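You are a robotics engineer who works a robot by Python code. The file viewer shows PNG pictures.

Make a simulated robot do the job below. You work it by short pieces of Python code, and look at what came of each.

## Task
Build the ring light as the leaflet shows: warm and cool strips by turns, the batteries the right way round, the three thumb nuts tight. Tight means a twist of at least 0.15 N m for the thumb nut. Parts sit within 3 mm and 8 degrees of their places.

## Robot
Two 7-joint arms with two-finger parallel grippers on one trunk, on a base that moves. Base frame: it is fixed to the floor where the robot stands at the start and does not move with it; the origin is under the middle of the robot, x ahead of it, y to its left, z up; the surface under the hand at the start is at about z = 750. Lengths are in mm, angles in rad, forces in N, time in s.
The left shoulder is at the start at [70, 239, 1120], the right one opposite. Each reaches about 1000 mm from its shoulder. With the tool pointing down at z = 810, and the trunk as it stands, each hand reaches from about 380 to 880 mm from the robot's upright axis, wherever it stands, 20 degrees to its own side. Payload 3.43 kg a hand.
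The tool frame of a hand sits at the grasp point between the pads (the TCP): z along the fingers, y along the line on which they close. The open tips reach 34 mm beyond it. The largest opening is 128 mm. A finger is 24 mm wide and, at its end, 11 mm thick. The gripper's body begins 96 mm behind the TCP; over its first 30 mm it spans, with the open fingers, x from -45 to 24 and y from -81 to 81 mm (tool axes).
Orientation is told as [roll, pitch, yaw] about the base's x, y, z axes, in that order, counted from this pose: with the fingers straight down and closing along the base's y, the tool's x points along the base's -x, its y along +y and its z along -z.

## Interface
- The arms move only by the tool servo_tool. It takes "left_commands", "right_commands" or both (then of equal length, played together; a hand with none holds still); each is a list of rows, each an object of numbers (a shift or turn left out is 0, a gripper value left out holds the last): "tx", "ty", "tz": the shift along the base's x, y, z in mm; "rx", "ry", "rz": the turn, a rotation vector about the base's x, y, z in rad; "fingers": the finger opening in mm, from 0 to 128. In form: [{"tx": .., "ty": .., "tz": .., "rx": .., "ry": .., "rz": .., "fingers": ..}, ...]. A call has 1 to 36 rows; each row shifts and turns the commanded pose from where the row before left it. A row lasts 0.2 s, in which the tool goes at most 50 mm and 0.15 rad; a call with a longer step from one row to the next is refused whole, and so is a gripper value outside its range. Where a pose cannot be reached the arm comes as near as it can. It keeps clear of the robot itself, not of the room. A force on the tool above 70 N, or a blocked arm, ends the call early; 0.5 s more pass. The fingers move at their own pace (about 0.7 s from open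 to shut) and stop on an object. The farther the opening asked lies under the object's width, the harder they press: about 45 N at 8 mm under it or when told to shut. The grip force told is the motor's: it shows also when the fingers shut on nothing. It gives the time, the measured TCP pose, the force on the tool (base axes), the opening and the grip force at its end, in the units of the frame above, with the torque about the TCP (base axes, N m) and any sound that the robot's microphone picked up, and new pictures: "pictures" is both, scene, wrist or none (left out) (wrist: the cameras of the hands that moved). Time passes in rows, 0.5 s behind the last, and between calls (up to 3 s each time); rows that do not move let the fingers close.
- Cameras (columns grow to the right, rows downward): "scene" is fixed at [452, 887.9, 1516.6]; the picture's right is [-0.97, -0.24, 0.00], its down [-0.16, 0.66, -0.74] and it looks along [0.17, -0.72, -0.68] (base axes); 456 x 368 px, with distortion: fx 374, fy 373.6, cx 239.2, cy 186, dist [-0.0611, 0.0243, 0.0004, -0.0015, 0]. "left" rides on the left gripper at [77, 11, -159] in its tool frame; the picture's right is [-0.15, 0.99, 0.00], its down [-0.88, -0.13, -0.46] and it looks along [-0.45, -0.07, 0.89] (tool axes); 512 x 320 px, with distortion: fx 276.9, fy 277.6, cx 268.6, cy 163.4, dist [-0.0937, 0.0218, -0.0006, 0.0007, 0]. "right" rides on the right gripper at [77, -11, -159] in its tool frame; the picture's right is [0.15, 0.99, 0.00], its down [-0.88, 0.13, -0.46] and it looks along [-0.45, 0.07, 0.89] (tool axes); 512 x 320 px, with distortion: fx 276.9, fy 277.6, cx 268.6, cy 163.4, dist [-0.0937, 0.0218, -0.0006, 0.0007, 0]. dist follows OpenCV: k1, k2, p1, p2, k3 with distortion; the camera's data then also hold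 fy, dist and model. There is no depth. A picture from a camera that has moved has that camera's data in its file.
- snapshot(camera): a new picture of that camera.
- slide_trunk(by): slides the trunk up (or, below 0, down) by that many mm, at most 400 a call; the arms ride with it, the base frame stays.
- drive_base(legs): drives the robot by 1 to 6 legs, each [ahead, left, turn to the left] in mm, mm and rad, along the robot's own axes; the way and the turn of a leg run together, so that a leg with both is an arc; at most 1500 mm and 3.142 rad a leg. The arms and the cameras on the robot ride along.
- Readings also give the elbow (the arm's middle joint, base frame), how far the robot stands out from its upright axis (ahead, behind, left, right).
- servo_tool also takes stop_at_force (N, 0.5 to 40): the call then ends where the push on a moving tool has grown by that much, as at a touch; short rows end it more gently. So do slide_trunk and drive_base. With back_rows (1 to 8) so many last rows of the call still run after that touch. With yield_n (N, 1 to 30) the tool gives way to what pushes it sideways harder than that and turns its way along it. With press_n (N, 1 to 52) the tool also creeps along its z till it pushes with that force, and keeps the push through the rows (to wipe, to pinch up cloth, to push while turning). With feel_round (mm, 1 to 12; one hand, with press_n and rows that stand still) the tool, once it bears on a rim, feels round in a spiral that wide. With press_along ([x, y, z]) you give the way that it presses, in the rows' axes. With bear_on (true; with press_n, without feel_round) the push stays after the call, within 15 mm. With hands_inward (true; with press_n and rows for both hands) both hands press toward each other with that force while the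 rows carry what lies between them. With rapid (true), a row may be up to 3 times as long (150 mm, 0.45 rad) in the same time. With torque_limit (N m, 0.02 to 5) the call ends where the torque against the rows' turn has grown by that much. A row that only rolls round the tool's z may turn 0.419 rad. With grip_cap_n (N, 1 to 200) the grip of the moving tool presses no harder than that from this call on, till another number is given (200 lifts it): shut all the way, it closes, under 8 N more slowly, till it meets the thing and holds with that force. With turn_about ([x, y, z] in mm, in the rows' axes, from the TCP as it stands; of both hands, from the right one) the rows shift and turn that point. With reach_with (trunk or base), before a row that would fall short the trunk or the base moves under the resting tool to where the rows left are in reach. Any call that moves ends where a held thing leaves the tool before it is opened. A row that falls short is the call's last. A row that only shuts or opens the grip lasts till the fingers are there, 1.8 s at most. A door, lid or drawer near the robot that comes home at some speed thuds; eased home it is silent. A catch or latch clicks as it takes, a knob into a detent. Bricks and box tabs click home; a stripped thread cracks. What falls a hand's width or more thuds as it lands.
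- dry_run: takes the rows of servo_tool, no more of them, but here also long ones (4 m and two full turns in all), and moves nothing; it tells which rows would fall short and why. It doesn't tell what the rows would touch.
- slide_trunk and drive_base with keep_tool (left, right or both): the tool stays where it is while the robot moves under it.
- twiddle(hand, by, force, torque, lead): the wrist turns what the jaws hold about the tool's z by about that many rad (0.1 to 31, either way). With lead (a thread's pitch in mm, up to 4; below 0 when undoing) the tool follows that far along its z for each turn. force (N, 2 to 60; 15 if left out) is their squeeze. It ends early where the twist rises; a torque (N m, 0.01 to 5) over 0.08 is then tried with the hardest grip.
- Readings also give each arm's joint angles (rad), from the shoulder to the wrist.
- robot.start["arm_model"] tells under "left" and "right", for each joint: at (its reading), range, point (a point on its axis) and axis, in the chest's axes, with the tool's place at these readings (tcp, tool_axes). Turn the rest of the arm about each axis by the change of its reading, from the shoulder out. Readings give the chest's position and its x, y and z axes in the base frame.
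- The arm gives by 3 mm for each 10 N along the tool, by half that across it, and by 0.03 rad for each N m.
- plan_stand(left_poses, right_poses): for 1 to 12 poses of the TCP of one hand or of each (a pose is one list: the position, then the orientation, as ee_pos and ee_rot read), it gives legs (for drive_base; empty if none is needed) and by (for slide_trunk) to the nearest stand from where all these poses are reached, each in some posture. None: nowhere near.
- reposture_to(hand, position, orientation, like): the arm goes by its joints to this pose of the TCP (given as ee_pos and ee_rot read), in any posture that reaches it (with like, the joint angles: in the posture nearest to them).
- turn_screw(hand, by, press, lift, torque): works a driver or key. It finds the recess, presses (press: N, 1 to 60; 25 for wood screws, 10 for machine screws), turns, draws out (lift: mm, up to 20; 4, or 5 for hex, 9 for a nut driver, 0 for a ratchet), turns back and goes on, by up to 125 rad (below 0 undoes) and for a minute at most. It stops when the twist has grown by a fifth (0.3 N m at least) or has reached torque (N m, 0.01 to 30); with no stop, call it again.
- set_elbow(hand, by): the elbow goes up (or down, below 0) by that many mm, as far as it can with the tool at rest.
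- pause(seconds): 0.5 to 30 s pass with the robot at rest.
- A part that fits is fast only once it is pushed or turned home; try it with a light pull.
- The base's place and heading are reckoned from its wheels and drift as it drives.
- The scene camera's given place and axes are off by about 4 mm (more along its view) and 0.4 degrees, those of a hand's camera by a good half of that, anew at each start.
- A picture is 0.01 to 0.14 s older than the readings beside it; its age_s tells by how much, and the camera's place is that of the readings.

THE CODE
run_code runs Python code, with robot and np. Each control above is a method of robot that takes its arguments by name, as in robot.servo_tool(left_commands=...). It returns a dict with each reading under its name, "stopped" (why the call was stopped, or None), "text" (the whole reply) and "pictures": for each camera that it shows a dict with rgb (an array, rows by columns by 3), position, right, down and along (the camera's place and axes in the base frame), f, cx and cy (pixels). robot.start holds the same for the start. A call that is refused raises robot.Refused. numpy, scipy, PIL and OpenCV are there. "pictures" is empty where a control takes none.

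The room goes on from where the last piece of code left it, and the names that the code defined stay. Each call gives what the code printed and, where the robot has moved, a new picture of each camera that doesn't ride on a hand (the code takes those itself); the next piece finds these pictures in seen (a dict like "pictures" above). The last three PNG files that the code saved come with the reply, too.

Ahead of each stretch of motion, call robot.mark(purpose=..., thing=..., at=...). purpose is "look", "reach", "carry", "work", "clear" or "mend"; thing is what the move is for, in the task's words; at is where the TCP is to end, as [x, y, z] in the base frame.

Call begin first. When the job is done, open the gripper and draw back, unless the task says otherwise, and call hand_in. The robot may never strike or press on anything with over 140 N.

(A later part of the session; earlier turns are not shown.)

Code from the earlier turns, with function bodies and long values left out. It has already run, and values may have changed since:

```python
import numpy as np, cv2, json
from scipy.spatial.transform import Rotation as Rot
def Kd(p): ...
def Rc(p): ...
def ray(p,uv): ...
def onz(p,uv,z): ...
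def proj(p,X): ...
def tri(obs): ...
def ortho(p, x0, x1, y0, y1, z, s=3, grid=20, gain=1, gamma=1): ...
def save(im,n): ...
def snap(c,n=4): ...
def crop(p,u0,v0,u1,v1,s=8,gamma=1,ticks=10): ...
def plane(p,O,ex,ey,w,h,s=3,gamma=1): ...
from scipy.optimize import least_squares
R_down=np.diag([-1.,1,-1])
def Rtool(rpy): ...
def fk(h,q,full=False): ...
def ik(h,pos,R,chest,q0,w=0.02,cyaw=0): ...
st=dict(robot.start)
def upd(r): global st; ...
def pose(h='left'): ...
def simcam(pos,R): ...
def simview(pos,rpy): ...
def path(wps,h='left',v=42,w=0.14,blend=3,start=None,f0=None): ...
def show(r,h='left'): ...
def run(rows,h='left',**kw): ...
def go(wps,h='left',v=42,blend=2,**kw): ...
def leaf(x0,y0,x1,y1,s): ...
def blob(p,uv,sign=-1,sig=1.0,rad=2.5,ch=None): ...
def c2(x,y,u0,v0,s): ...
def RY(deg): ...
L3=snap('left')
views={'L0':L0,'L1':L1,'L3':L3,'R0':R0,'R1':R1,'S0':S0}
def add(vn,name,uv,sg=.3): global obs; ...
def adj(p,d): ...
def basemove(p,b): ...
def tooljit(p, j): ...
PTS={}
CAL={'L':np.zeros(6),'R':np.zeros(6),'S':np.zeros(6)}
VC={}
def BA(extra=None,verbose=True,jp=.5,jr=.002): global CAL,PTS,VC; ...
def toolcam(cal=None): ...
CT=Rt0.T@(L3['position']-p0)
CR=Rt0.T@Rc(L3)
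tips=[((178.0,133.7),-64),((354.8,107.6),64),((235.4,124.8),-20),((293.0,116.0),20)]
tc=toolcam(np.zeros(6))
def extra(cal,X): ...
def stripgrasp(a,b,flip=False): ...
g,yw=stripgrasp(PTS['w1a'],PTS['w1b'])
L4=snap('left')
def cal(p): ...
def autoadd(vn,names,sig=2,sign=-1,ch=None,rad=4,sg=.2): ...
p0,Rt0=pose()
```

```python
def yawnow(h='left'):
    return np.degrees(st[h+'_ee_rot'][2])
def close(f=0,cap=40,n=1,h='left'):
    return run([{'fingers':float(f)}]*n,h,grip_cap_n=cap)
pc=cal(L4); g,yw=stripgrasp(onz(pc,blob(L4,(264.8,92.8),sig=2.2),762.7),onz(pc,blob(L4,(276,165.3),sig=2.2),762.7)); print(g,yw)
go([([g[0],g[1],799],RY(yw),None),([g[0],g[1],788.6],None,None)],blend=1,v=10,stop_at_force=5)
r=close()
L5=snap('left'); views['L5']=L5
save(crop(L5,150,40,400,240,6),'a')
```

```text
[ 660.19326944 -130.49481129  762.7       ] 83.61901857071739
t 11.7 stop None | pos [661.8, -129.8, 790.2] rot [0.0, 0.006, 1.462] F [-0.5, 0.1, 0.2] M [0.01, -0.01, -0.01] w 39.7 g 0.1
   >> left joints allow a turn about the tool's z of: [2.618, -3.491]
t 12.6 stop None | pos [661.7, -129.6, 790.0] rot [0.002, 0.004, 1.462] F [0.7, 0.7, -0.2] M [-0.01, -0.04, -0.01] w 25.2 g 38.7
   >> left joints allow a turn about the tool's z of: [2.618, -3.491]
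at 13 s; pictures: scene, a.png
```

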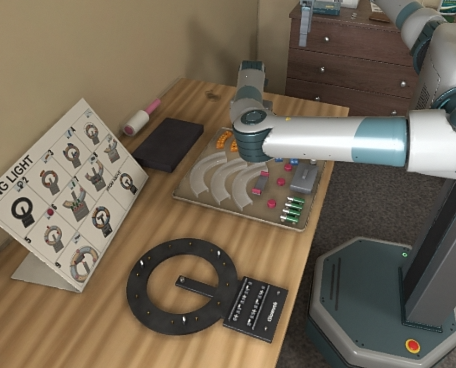

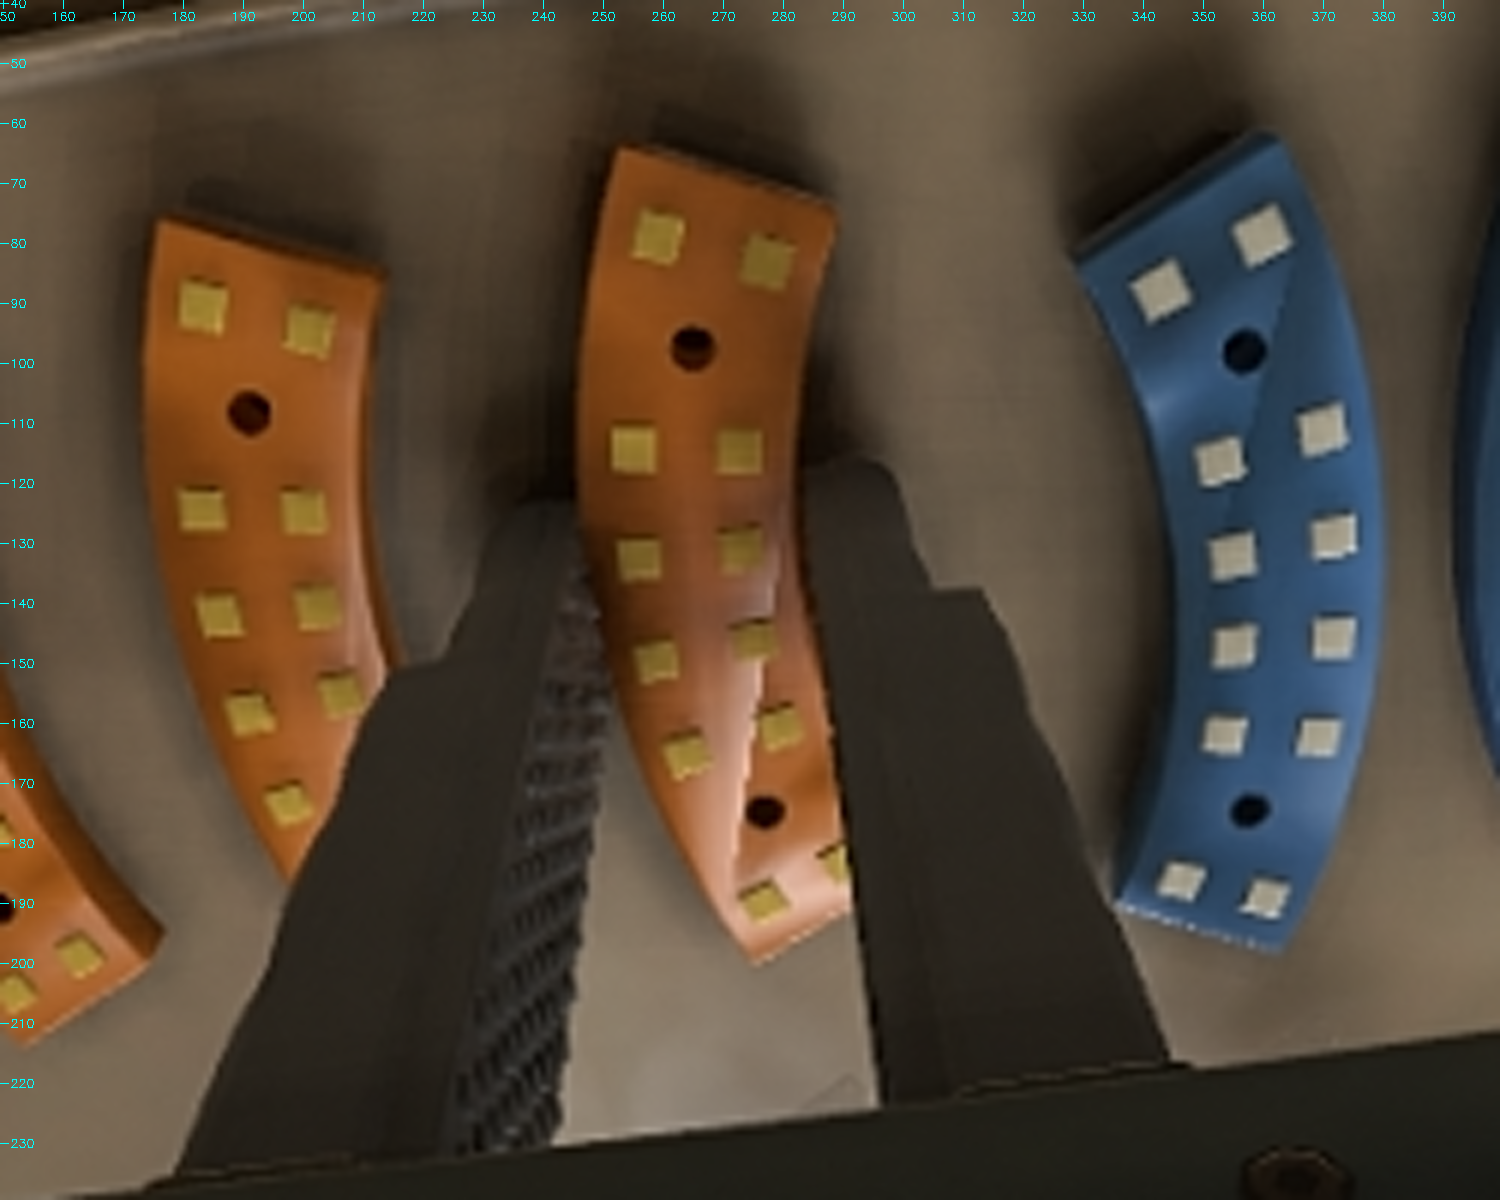

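```python
autoadd('L5',['w3a','w2a','c3a','c3b','c2a','c2b','c1a','c1b'],sig=2.4)
BA(extra,False)
print('L5 jitter',(VC['L5']['position']-cal(L5)['position']).round(2),(VC['L4']['position']-cal(L4)['position']).round(2))
def fitring():
    ks=[k for k in PTS if k[0]=='p' and k[1:].lstrip('-').isdigit()]
    def f(x): return np.concatenate([x[:2]+x[3]*np.array([np.cos(x[2]+np.radians(int(k[1:]))),np.sin(x[2]+np.radians(int(k[1:])))])-PTS[k][:2] for k in ks])
    s=least_squares(f,[704,444,-.1,114]); print('ring',s.x.round(2),np.degrees(s.x[2]).round(2),'res',np.abs(s.fun).max().round(2),'z',np.mean([PTS[k][2] for k in ks]).round(1)); return s.x
RG=fitring()
def ringpt(deg,r=None,z=0): 
    r=RG[3] if r is None else r; a=RG[2]+np.radians(deg); return np.array([RG[0]+r*np.cos(a),RG[1]+r*np.sin(a),z])
t=ringpt(30,z=850); yw=np.degrees(RG[2])+120
robot.mark(purpose='carry',thing='warm strip 1',at=[t[0],t[1],795])
p,_=pose()
go([(p+[0,0,45],None,None,30),(p+[15,70,70],RY(88),None),(t,RY(yw),None)],blend=2.5)
L6=snap('left'); views['L6']=L6
save(crop(L6,0,0,512,320,3,.7,ticks=20),'a')
save(ortho(cal(L6),560,860,290,600,760,4,20,gamma=.7),'b')
```

```text
w3a [119.8 120.1] [1.6 0. ]
w2a [189.6 108.2] [1.6 0. ]
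c3a [355.1  98. ] [2.  0.2]
c3b [356.3 174.4] [1.6 0.2]
c2a [420.7  75.3] [2.  0.1]
c2b [414.1 155.7] [1.7 0.1]
c1a [496.1  66. ] [2.1 0. ]
c1b [480.5 146.8] [1.8 0.1]
L5 jitter [ 0.5  -0.13 -0.1 ] [0.02 0.04 0.02]
ring [ 6.9836e+02  4.3665e+02 -1.2000e-01  1.0741e+02] -7.05 res 2.15 z 767.7
t 17.7 stop None | pos [796.4, 476.6, 846.9] rot [-0.005, 0.0, 1.963] F [-0.2, -1.2, -0.5] M [0.04, 0.03, 0.03] w 25.2 g 38.2
   >> left joints allow a turn about the tool's z of: [2.094, -3.84]
at 18 s; pictures: scene, a.png, b.png
```

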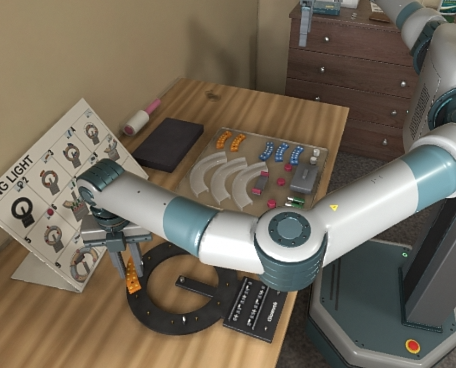

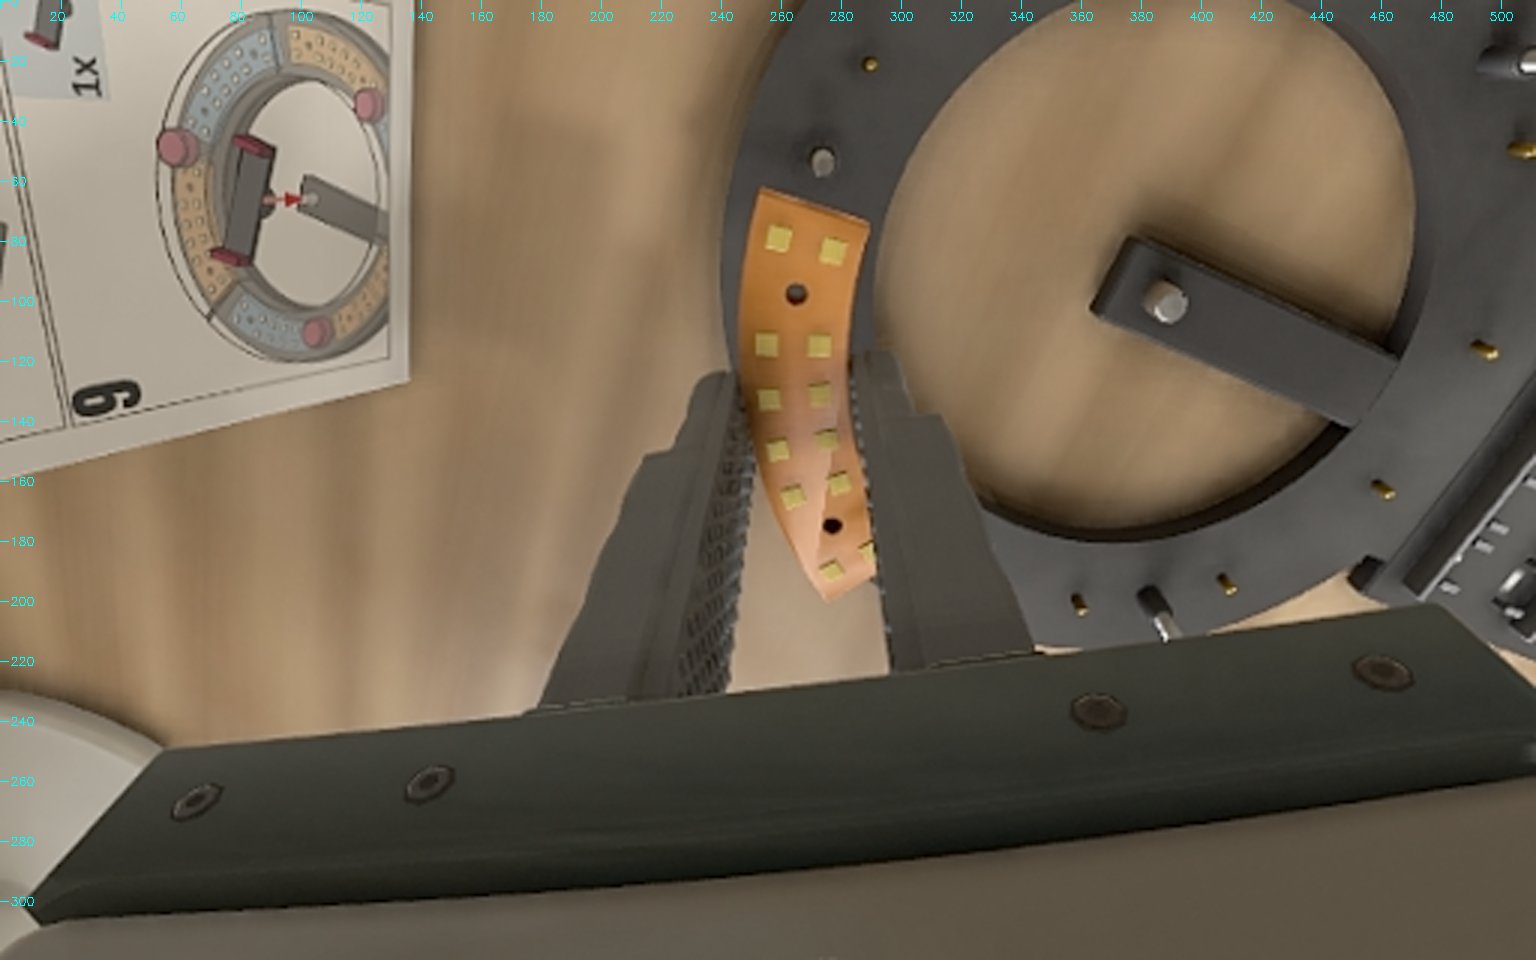

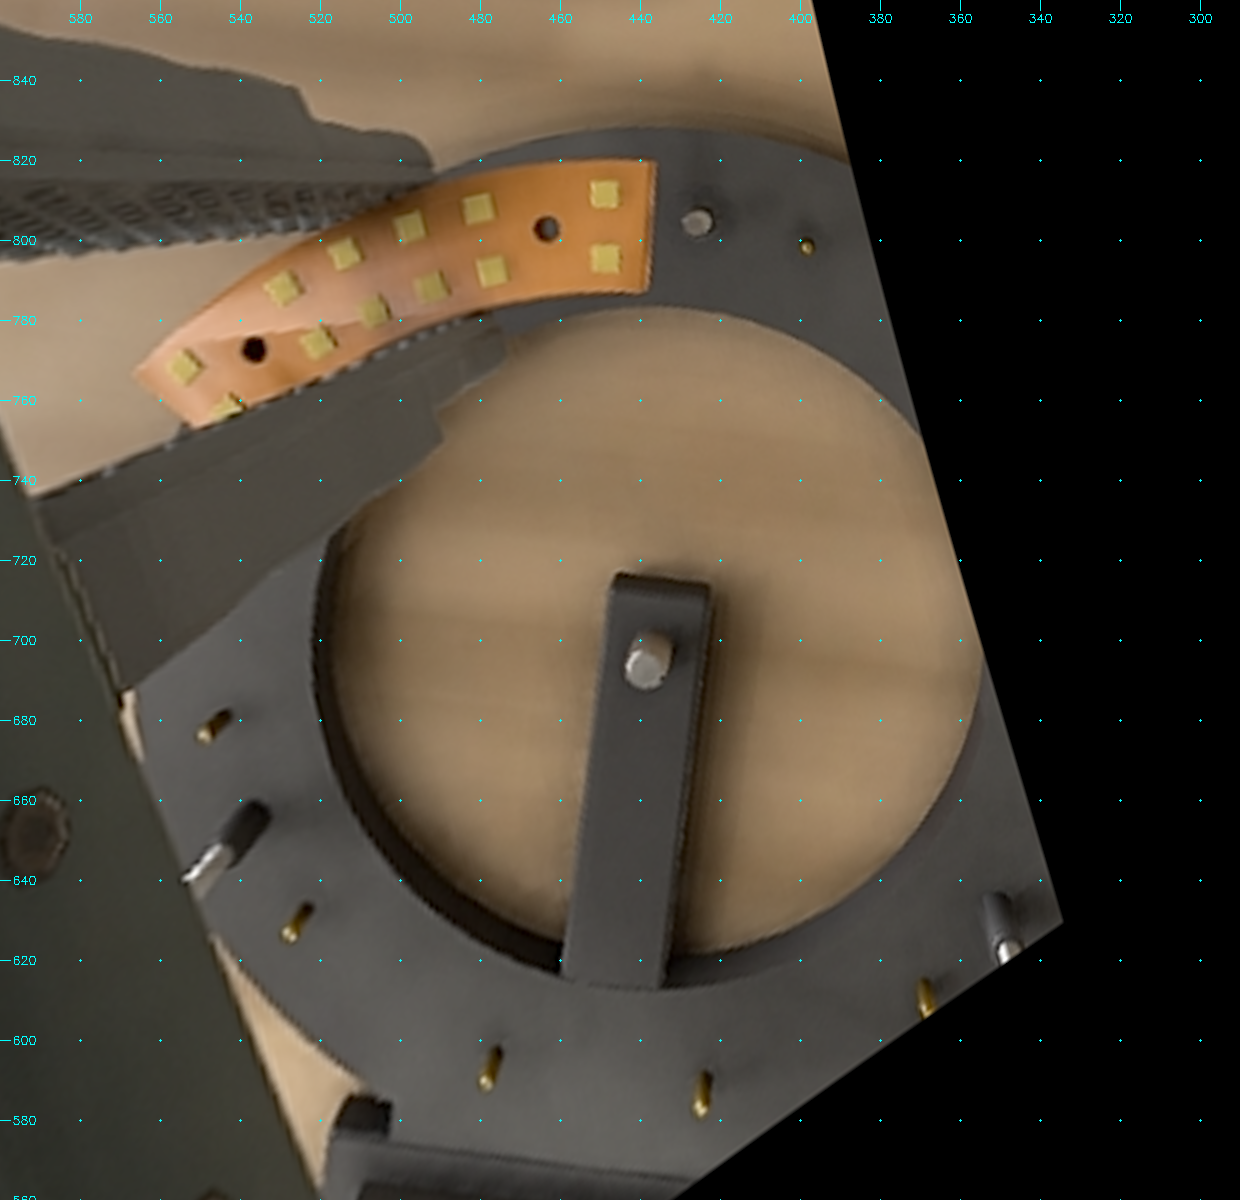

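```python
def tiles(items,h=14,s=12,gamma=.6,cols=4):
    T=[]
    for p,uv in items:
        u0=int(np.clip(round(uv[0])-h,0,p['rgb'].shape[1]-2*h));v0=int(np.clip(round(uv[1])-h,0,p['rgb'].shape[0]-2*h))
        T.append(crop(p,u0,v0,u0+2*h,v0+2*h,s,gamma,ticks=5))
    while len(T)%cols: T.append(T[0]*0)
    return np.vstack([np.hstack(T[i:i+cols]) for i in range(0,len(T),cols)])
save(tiles([(L6,c2(*a,0,0,3)) for a in [(870,65),(822,161),(1165,302),(1080,604),(1227,585),(1383,490),(1485,350),(1520,150),(1155,610),(1510,65),(796,294),(832,526)]],s=13),'a')
```

```text
at 18 s; pictures: a.png
```

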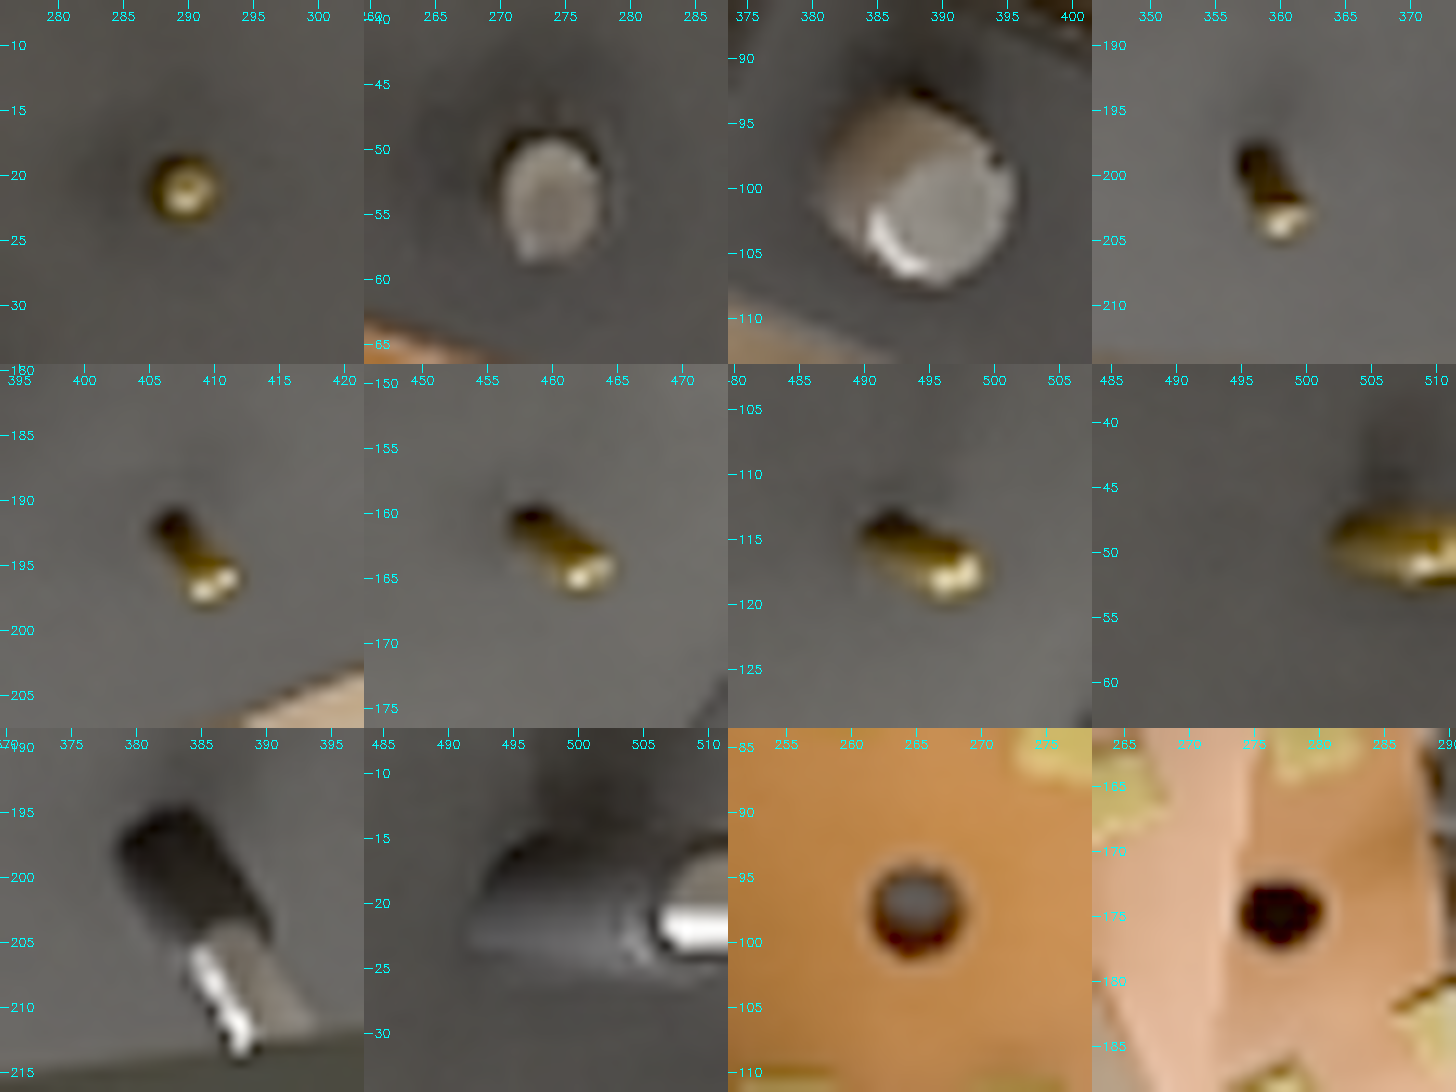

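```python
tipsL6={'p-15':(289.6,21.2),'p105':(360.2,203.0),'p135':(409.9,196.3),'p165':(462.6,164.4),'p-165':(497.0,117.4)}
baseL6={'p-15':(289.6,21.0),'p105':(358.4,199.0),'p135':(406.8,192.1),'p165':(458.5,160.9),'p-165':(492.0,114.5),'p-135':(504.5,49.3)}
for k,u in tipsL6.items(): add('L6',k,u,.3)
def pinang(k,ha):
    a=int(k[1:]); c=np.floor(a/60)*60+30; return np.radians(c+np.sign(a-c)*ha)
def ringfitpts(X):
    ks=[k for k in X if k[0]=='p' and k[1:].lstrip('-').isdigit()]
    return ks
def extra2(cal,X):
    ks=ringfitpts(X); P=np.array([X[k] for k in ks]); 
    ha=RINGHA; an=np.array([pinang(k,ha) for k in ks]); z=P[:,0]+1j*P[:,1]; m=np.exp(1j*an)
    A=np.c_[np.ones(len(m)),m]; c=np.linalg.lstsq(A,z,rcond=None)[0]; res=z-A@c
    return np.r_[extra(cal,X),res.real/.15,res.imag/.15,(P[:,2]-P[:,2].mean())/.25]
def fitring():
    ks=ringfitpts(PTS); P=np.array([PTS[k] for k in ks]); an=np.array([pinang(k,RINGHA) for k in ks]); z=P[:,0]+1j*P[:,1]
    A=np.c_[np.ones(len(an)),np.exp(1j*an)]; c=np.linalg.lstsq(A,z,rcond=None)[0]
    x=np.array([c[0].real,c[0].imag,np.angle(c[1]),abs(c[1]),P[:,2].mean()]); print('ring',x.round(2),np.degrees(x[2]).round(2),'chord',2*x[3]*np.sin(np.radians(RINGHA))); return x
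np.set_printoptions(suppress=True,linewidth=160)
RINGHA=16.0
BA(extra2); RG=fitring()
print('holes', np.linalg.norm(PTS['w1a']-PTS['w1b']))
for k in baseL6:
    if k in PTS:
        zz=np.arange(745,770,.1); e=[np.linalg.norm(proj(VC['L6'],[*PTS[k][:2],z])-baseL6[k]) for z in zz]; print(k,zz[np.argmin(e)],min(e))
print(onz(VC['L6'],(274,54.2),790),onz(VC['L6'],(274,54.2),780),ringpt(0))
```

```text
cost 22.274241913584074 calL [ 1.6836  1.3106  3.3689  0.0003 -0.0023  0.002 ] sd [0.4794 0.8    0.9319 0.0024 0.0016 0.0017] 
calR [-1.517   1.4372 -0.6737 -0.0005 -0.0008  0.0019] 
calS [ 0.9919 -0.0983 -1.6001  0.0023  0.0006 -0.0038] base [ 0.3197 -0.3465  0.0004]
L0 [ 0.046  -0.1168 -0.0976 -0.0008 -0.0001  0.0001] rms 0.31
L1 [-0.1562  0.1216  0.1193  0.0007  0.0008 -0.0008] rms 0.24
L3 [-0.4823  0.2216  0.0803  0.0013  0.0013  0.0002] rms 0.22
L4 [ 0.0466  0.0599  0.0369 -0.0003 -0.0003  0.0009] rms 0.13
L5 [ 0.5241 -0.1126 -0.0924 -0.0001 -0.0011 -0.0002] rms 0.05
L6 [-0.0174 -0.103  -0.1408 -0.0006 -0.0005 -0.001 ] rms 0.1
R0 [-0.0181  0.0939 -0.0069  0.0009  0.0005 -0.0003] rms 0.28
R1 [ 0.0869 -0.1756  0.0827 -0.0009 -0.0006 -0.0002] rms 0.25
S0 [ 0.  0. -0.  0.  0.  0.] rms 0.21
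c1a [ 498.7 -142.3  762.8] [0.6 0.7 1.1]
c1b [505.1 -83.5 762.7] [0.6 0.7 1.1]
c2a [ 550.2 -148.1  762.8] [0.6 0.7 1.1]
c2b [556.6 -89.2 762.6] [0.5 0.7 1.1]
c3a [ 594.9 -143.4  762.4] [0.5 0.7 1.2]
c3b [601.3 -84.8 762.9] [0.5 0.7 1.1]
kn1 [443.2 -96.2 767.3] [0.8 0.9 1.4]
kn2 [ 437.6 -141.9  768.2] [0.9 0.9 1.4]
nut1 [540.3 131.5 762.6] [0.9 1.  2. ]
nut2 [529.3  31.7 763.6] [0.7 0.9 1.3]
nut3 [517.9 -41.5 764.3] [0.6 0.8 1.2]
p-105 [656.2 337.9 768.3] [0.7 0.6 1.4]
p-135 [614.6 369.2 768.3] [0.7 0.6 1.4]
p-15 [798.8 398.1 768.3] [0.7 0.6 1.4]
p-165 [591.6 423.9 768.4] [0.8 0.6 1.4]
p-45 [763.  350.8 768.3] [0.7 0.6 1.4]
p-75 [715.  330.5 768.3] [0.7 0.6 1.4]
p105 [681.7 543.1 768.3] [0.8 0.8 1.4]
p135 [633.7 522.9 768.4] [0.8 0.7 1.4]
p165 [598.  475.6 768.4] [0.8 0.7 1.4]
p45 [782.1 504.4 768.4] [0.7 0.8 1.4]
w1a [ 653.4 -159.8  762.8] [0.5 0.7 1.2]
w1b [ 659.8 -100.8  762.9] [0.5 0.7 1.2]
w2a [ 704.8 -165.4  763.1] [0.6 0.7 1.3]
w2b [ 711.1 -106.7  763.1] [2.8 0.8 5.9]
w3a [ 756.3 -171.1  763.4] [1.  0.7 1.8]
w3b [ 762.9 -112.3  763.1] [0.9 0.8 1.7]
ring [698.37 436.83  -0.12 107.6  768.34] -7.09 chord 59.31693682834642
holes 59.371408153370126
p-15 767.200000000005 0.1702310402230804
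p105 761.0000000000036 0.19927515453203584
p135 760.7000000000036 0.17467368008086687
p165 761.2000000000037 0.18087795781492289
p-165 761.3000000000037 0.685390534763693
p-135 761.8000000000038 0.03631822915873137
[805.24408098 422.82915644 790.        ] [804.89935012 423.71529385 780.        ] [805.1449746  423.55084409   0.        ]
at 18 s; pictures: none, as the robot has not moved
```

```python
ZR=761.0; ZP=768.7; CH=59.35
def ringpt(deg,r=None,z=0): 
    r=RG[3] if r is None else r; a=RG[2]+np.radians(deg); return np.array([RG[0]+r*np.cos(a),RG[1]+r*np.sin(a),z])
PINS=[c+s*16 for c in(-150,-90,-30,30,90,150) for s in(-1,1)]
def campose_tool(p):
    # tool pose implied by a (raw) left picture's camera place
    R=Rc(p)@CR.T; return np.array(p['position'])-R@CT,R
def heldholes(p,ua=(264.8,97.5),ub=(276.8,174.6),rad=7):
    a=blob(p,ua,sig=2.6,rad=rad);b=blob(p,ub,sig=2.2,rad=rad); tc=toolcam()
    zs=np.arange(20,36,.05); d=[np.linalg.norm(onz(tc,a,z)-onz(tc,b,z)) for z in zs]; z=zs[np.argmin(np.abs(np.array(d)-CH))]
    return onz(tc,a,z),onz(tc,b,z),a,b
def pinmatch(pc,X,z0=ZR,z1=ZP,r=1.9,rad=4):
    u=proj(pc,[X[0],X[1],(z0+z1)/2]); h=13
    if not(h-4<u[0]<512-h+4 and h-4<u[1]<320-h): return None
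    k=5; a=np.arange(-h*k,h*k+1)/k; U,V=np.meshgrid(u[0]+a,u[1]+a)
    im=cv2.remap(np.asarray(pc['rgb'],np.float32),U.astype(np.float32),V.astype(np.float32),cv2.INTER_CUBIC,borderMode=cv2.BORDER_REPLICATE)
    g=np.sqrt(np.clip(im,0,255)); bg=np.median(g.reshape(-1,3),0); F=np.linalg.norm(g-bg,axis=2); F=np.clip((F-.5)/2.0,0,1).astype(np.float32)
    t=np.linspace(0,6.283,24); P=np.array([[X[0]+rr*np.cos(x),X[1]+rr*np.sin(x),z] for x in t for rr,z in((r,z0),(r,z1-.7),(r-.6,z1))])
    hull=cv2.convexHull(np.round((proj(pc,P)-u+h)*k*16).astype(np.int32)); M=np.zeros(F.shape,np.uint8); cv2.fillConvexPoly(M,hull,255,cv2.LINE_AA,4)
    M=cv2.GaussianBlur(M.astype(np.float32)/255,(0,0),2.5); m=rad*k
    c=cv2.matchTemplate(F,M[m:-m,m:-m],cv2.TM_CCOEFF_NORMED); _,mx,_,loc=cv2.minMaxLoc(c)
    return u,(np.array(loc)-m)/k,mx
def ringoff(p,pins=PINS,thr=.75,verbose=True):
    # where the ring seems to be in this picture, against the model (xy shift)
    pc=cal(p); out=[]
    for a in pins:
        m=pinmatch(pc,ringpt(a))
        if m is None or m[2]<thr: continue
        d=onz(pc,m[0]+m[1],(ZR+ZP)/2)-ringpt(a,z=(ZR+ZP)/2); out.append((a,d[:2],m[2]))
        if verbose: print('  pin',a,m[0].round(1),'shift',d[:2].round(2),'q',round(m[2],2))
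    return out
def placepose(ha,hb,ang,shift=(0,0),flip=False):
    # tool pose (level) that brings the held holes over the pins of the strip at ang
    A=ringpt(ang-16)[:2]+shift;B=ringpt(ang+16)[:2]+shift
    if flip: A,B=B,A
    h=(R_down@(hb-ha))[:2]; yaw=np.degrees(np.arctan2(*(B-A)[::-1])-np.arctan2(*h[::-1]))
    pos=(A+B)/2-(RY(yaw)@((ha+hb)/2))[:2]
    return pos,yaw%360
ha,hb,ua,ub=heldholes(L6); print(ha,hb,ua,ub); print(heldholes(L5))
ringoff(L6)
pos,yw=placepose(ha,hb,30); print(pos,yw)
zb=ha[2]+10
go([([*pos,ZP+zb+3.5],RY(yw),None)],v=22,blend=1.5)
L7=snap('left'); views['L7']=L7
ringoff(L7); print(campose_tool(L7)[0],pose()[0])
save(crop(L7,0,0,512,320,3,.7,ticks=20),'a')
```

```text
[29.99416604  3.48248058 27.25      ] [-29.351758     3.25239521  27.25      ] [265.1  98. ] [276.9 174.9]
(array([30.92820475,  3.6540564 , 25.25      ]), array([-28.4159164,   3.4053092,  25.25     ]), array([265.1,  97.3]), array([277. , 175.1]))
  pin -166 [494.1 116.1] shift [-0.08 -0.22] q 0.77
  pin -14 [289.4  20.8] shift [0.3  0.08] q 0.85
  pin 106 [359.  200.9] shift [-0.11 -0.29] q 0.84
  pin 134 [408.  194.1] shift [-0.21 -0.05] q 0.91
  pin 166 [460.2 162.5] shift [-0.21 -0.05] q 0.89
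[796.60879408 478.71386118] 113.13452701123813
t 19.1 stop None | pos [796.1, 479.8, 811.1] rot [-0.001, -0.001, 1.979] F [1.0, 0.1, 0.6] M [0.0, 0.0, -0.02] w 25.2 g 38.1
   >> left joints allow a turn about the tool's z of: [2.094, -3.84]
  pin -14 [294.8  16.2] shift [-0.96 -0.01] q 0.87
  pin 166 [482.6 180.3] shift [-0.83  0.22] q 0.89
[796.22727938 480.39091162 811.53023828] [796.1 479.8 811.1]
at 19 s; pictures: scene, a.png
```

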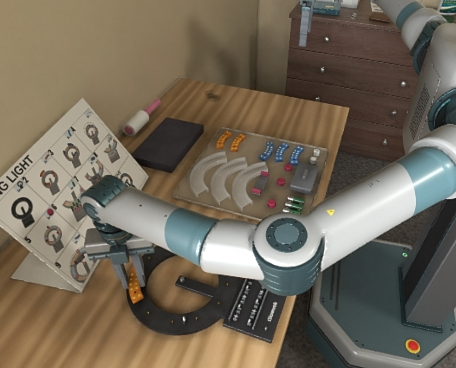

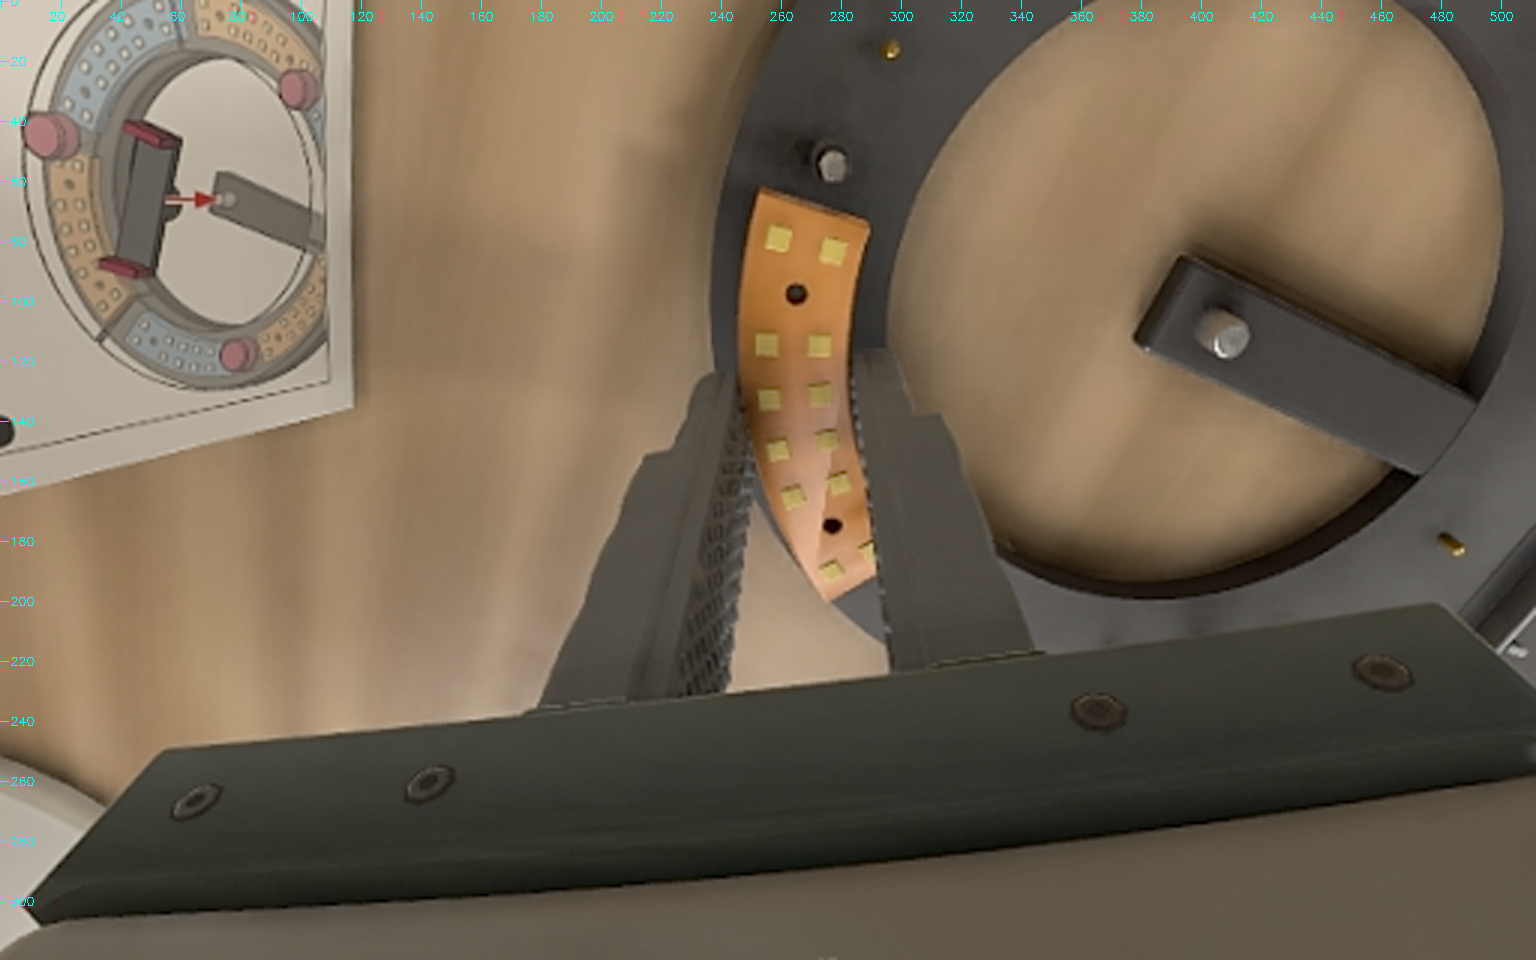

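```python
def holec(p,uv,rin=5.2,rout=7.0,it=3):
    # centre of a hole's rim: area centroid of what differs from the surrounding colour
    uv=np.array(uv,float); k=5; a=np.arange(-9*k,9*k+1)/k; U,V=np.meshgrid(a,a); rr=np.hypot(U,V)
    for _ in range(it):
        im=cv2.remap(np.asarray(p['rgb'],np.float32),(U+uv[0]).astype(np.float32),(V+uv[1]).astype(np.float32),cv2.INTER_LINEAR)
        bg=np.median(im[(rr>rin)&(rr<rout)],0); c=np.argmax(bg); al=np.clip((bg[c]-im[...,c])/bg[c]/.55-.25,0,.75)*(rr<rin)
        uv=uv+[np.sum(al*U)/al.sum(),np.sum(al*V)/al.sum()]
    return uv
def heldholes(p,z,ua=(264.8,97.5),ub=(276.8,174.6),rad=7):
    a=holec(p,blob(p,ua,sig=2.6,rad=rad));b=holec(p,blob(p,ub,sig=2.2,rad=rad),4.5,6.2); tc=toolcam()
    A,B=onz(tc,a,z),onz(tc,b,z); print('held',A.round(2),B.round(2),'chord',np.linalg.norm(A-B).round(2)); return A,B
for p in(L5,L6,L7): ha,hb=heldholes(p,27.1)
def corr(p,ha,hb,ang,flip=False,pins=PINS):
    o=ringoff(p,pins); cp=p['position'][:2]
    w=np.array([1/(40+np.linalg.norm(ringpt(a)[:2]-cp))**2 for a,_,_ in o]); sh=(np.array([d for _,d,_ in o])*w[:,None]).sum(0)/w.sum()
    pos,yw=placepose(ha,hb,ang,sh,flip); tp,TR=campose_tool(p)
    mid=tp+TR@((ha+hb)/2+[0,0,10]); want=(ringpt(ang-16)+ringpt(ang+16))[:2]/2+sh
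    cy=np.degrees(Rot.from_matrix(TR@R_down).as_euler('xyz')[2]); d=want-mid[:2]; dy=(yw-cy+180)%360-180
    print('correction',d.round(2),'yaw',round(dy,2),'bottom z',mid[2].round(1)); return d,dy,mid[2]
d,dy,zb=corr(L7,ha,hb,30)
rows=[dict(tx=d[0],ty=d[1],tz=-1.5,rz=np.radians(dy))]+[dict(tz=-2.)]*7
r=run(rows,stop_at_force=5)
L8=snap('left'); ringoff(L8); corr(L8,*heldholes(L8,27.1),30)
save(crop(L8,150,0,400,240,5,.7),'a')
```

```text
held [30.35  3.56 27.1 ] [-29.27   3.34  27.1 ] chord 59.62
held [30.23  3.44 27.1 ] [-29.21   3.37  27.1 ] chord 59.44
held [30.26  3.46 27.1 ] [-29.2    3.37  27.1 ] chord 59.46
  pin -14 [294.8  16.2] shift [-0.96 -0.01] q 0.87
  pin 166 [482.6 180.3] shift [-0.83  0.22] q 0.89
correction [-0.65 -1.7 ] yaw -0.37 bottom z 774.4
t 20.9 stop None | pos [796.0, 477.9, 795.9] rot [-0.002, -0.003, 1.969] F [0.4, 0.7, 2.5] M [-0.06, -0.03, 0.01] w 25.2 g 38.0
   >> left joints allow a turn about the tool's z of: [2.094, -3.84]
  pin -14 [294.6  19.6] shift [-0.41 -0.34] q 0.84
  pin 14 [264.1  97.2] shift [-0.63  0.27] q 0.87
  pin 166 [493.5 190.4] shift [ 0.51 -0.7 ] q 0.91
held [30.32  3.49 27.1 ] [-29.14   3.45  27.1 ] chord 59.46
  pin -14 [294.6  19.6] shift [-0.41 -0.34] q 0.84
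  pin 14 [264.1  97.2] shift [-0.63  0.27] q 0.87
  pin 166 [493.5 190.4] shift [ 0.51 -0.7 ] q 0.91
correction [0.02 0.67] yaw 0.02 bottom z 759.3
at 21 s; pictures: scene, a.png
```

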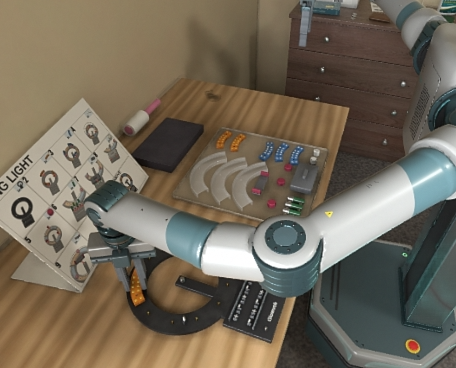

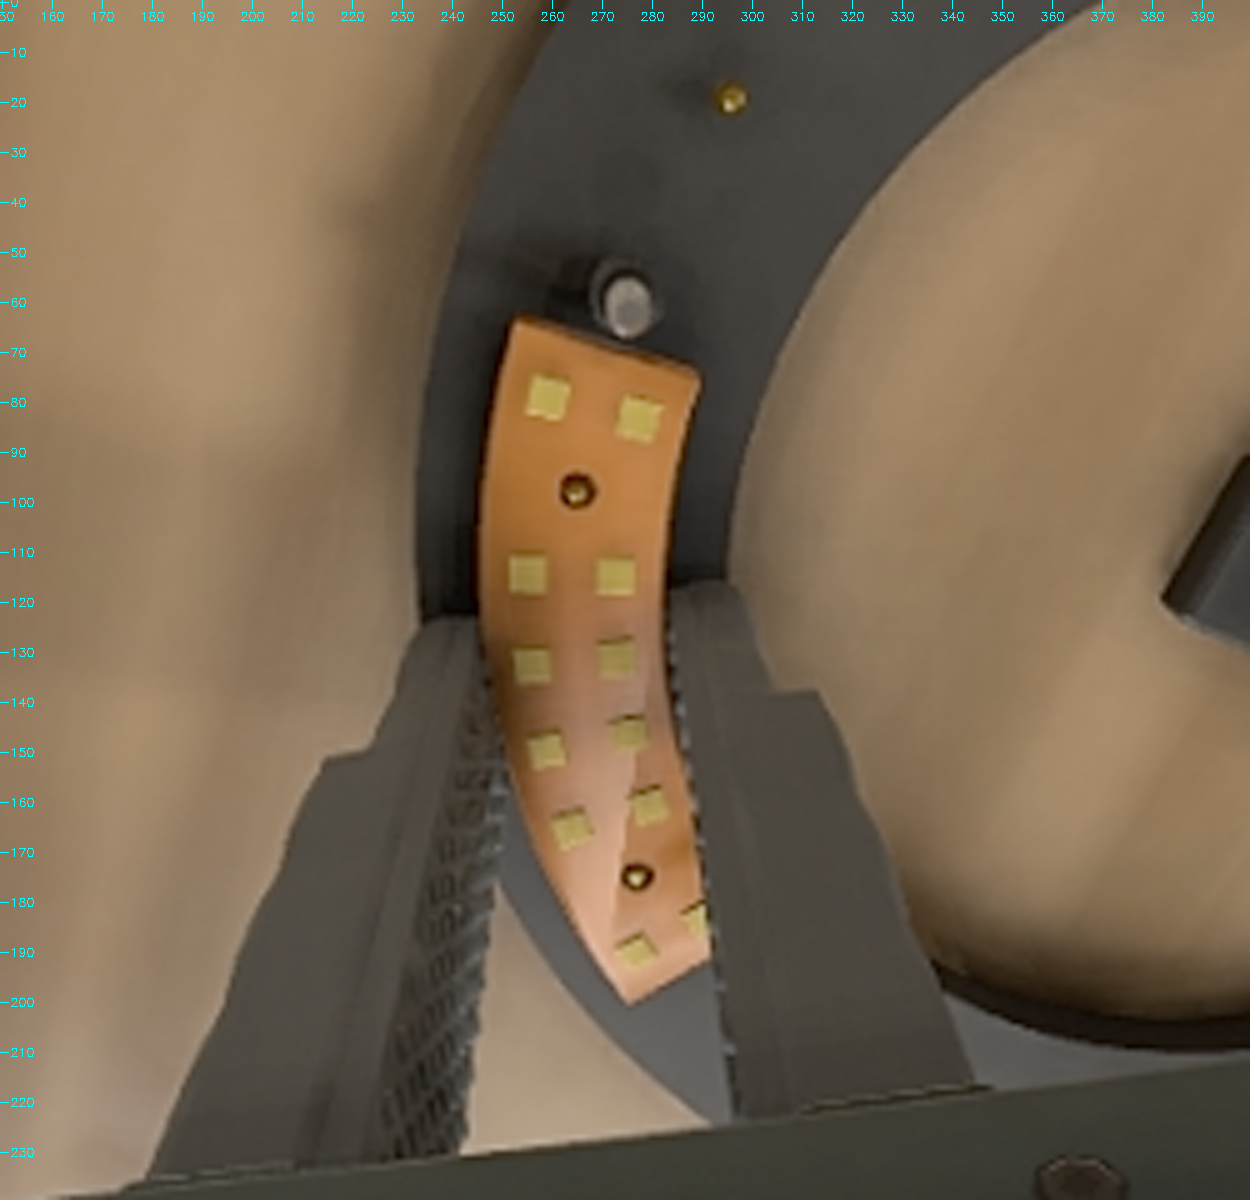

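```python
robot.mark(purpose='work',thing='warm strip 1',at=[796,478,795])
r=run([dict(tz=-1.5)]*4+[{},{}],stop_at_force=14)
L9=snap('left'); ringoff(L9); heldholes(L9,27.1)
save(np.hstack([crop(L8,225,0,325,210,6,.7),crop(L9,225,0,325,210,6,.7)]),'a')
```

```text
t 22.3 stop None | pos [796.0, 478.0, 795.7] rot [-0.001, 0.003, 1.968] F [-1.4, 1.3, 13.3] M [-0.14, 0.12, -0.01] w 25.2 g 39.0
   >> left joints allow a turn about the tool's z of: [2.094, -3.84]
  pin -14 [296.6  18. ] shift [0.4  0.81] q 0.81
  pin 14 [266.1  95.6] shift [0.3  1.64] q 0.86
  pin 166 [494.8 189. ] shift [0.09 1.05] q 0.9
held [30.37  3.54 27.1 ] [-28.99   3.53  27.1 ] chord 59.36
at 22 s; pictures: scene, a.png
```

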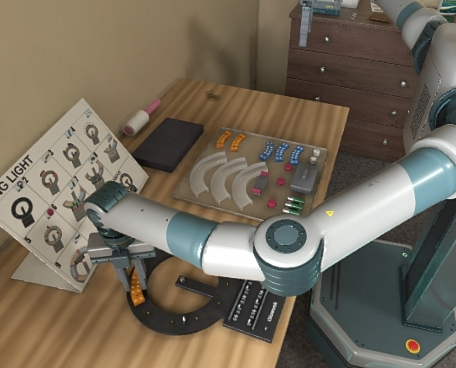

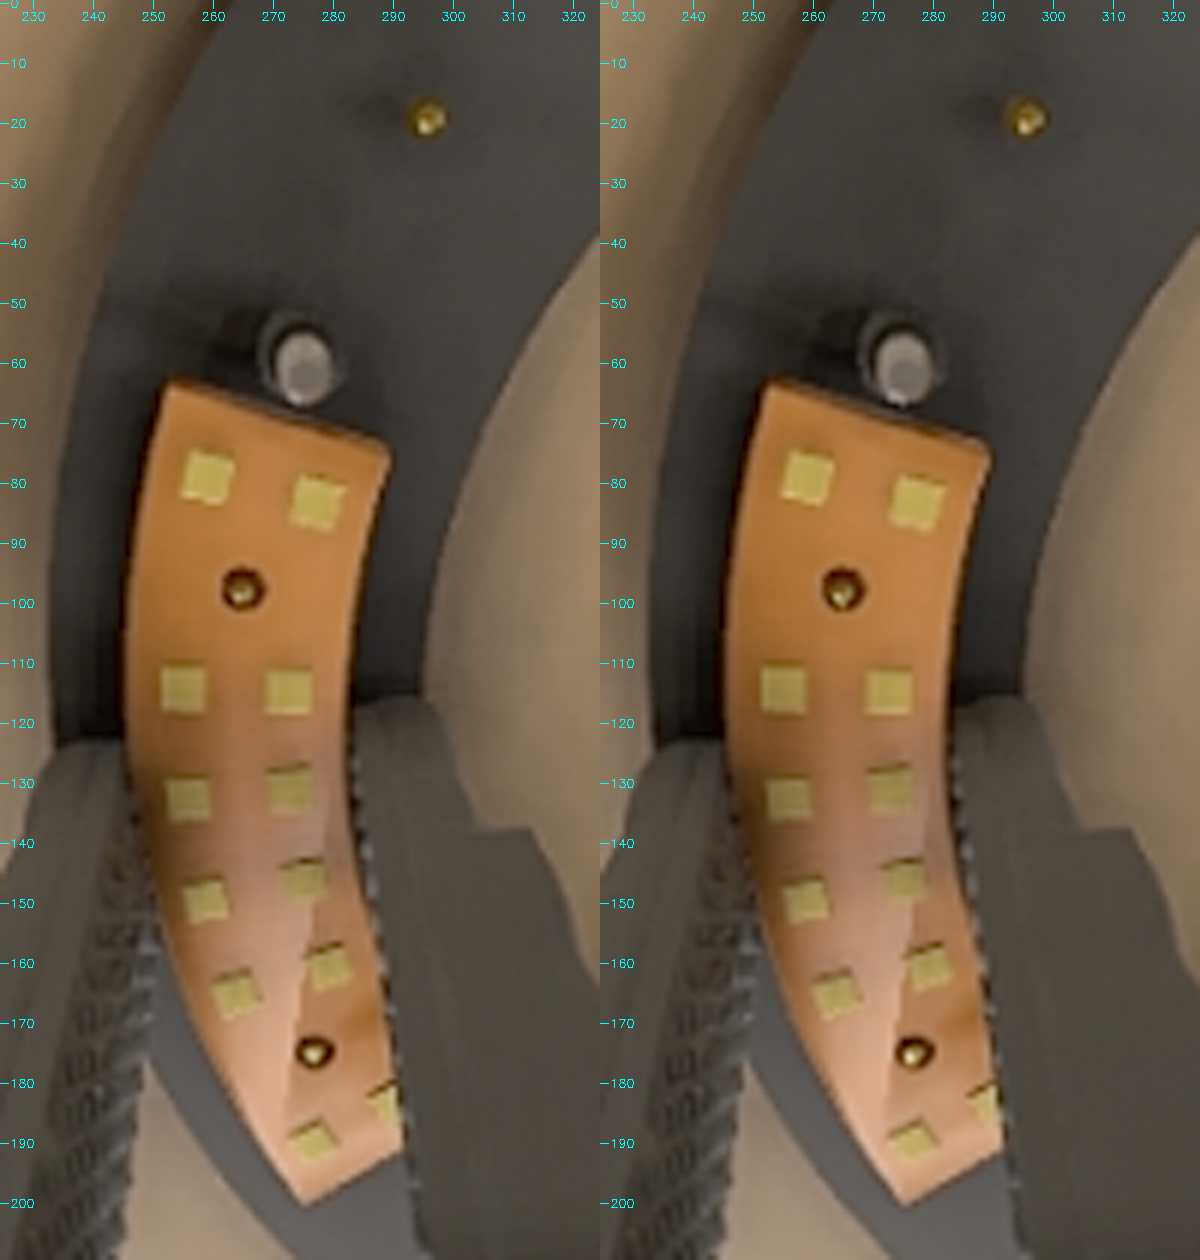

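```python
robot.mark(purpose='clear',thing='warm strip 1',at=[796,478,830])
p_home,_=pose()
r=run([dict(tz=3.),dict(tz=1.5,fingers=38.),dict(tz=1.5)])
LA1=snap('left',2)
g,yw=stripgrasp(PTS['w2a'],PTS['w2b'])
robot.mark(purpose='reach',thing='warm strip 2',at=[g[0],g[1],790])
p,_=pose()
go([(p+[0,0,45],None,None,30),([g[0]+5,g[1]+50,850],RY(yw+2),None),([g[0],g[1],835],RY(yw),None),([g[0],g[1],804],None,None,25)],blend=2)
print(g,yw)
L10=snap('left'); views['L10']=L10
save(np.hstack([crop(LA1,200,0,350,220,4,.7),crop(L10,150,0,400,220,4,.7)]),'a')
```

```text
t 23.2 stop None | pos [796.4, 478.1, 796.0] rot [0.001, 0.001, 1.968] F [-0.3, 0.4, 3.1] M [0.01, 0.06, -0.02] w 38.4 g 0.1
   >> left joints allow a turn about the tool's z of: [2.094, -3.84]
t 28.3 stop None | pos [710.7, -138.3, 804.9] rot [-0.003, -0.001, 1.474] F [0.9, -0.4, 0.1] M [0.0, -0.02, -0.01] w 38.5 g 0.0
   >> left joints allow a turn about the tool's z of: [2.443, -3.491]
[ 711.52888903 -136.45319981  763.10391918] 83.9364262509693
at 28 s; pictures: scene, a.png
```

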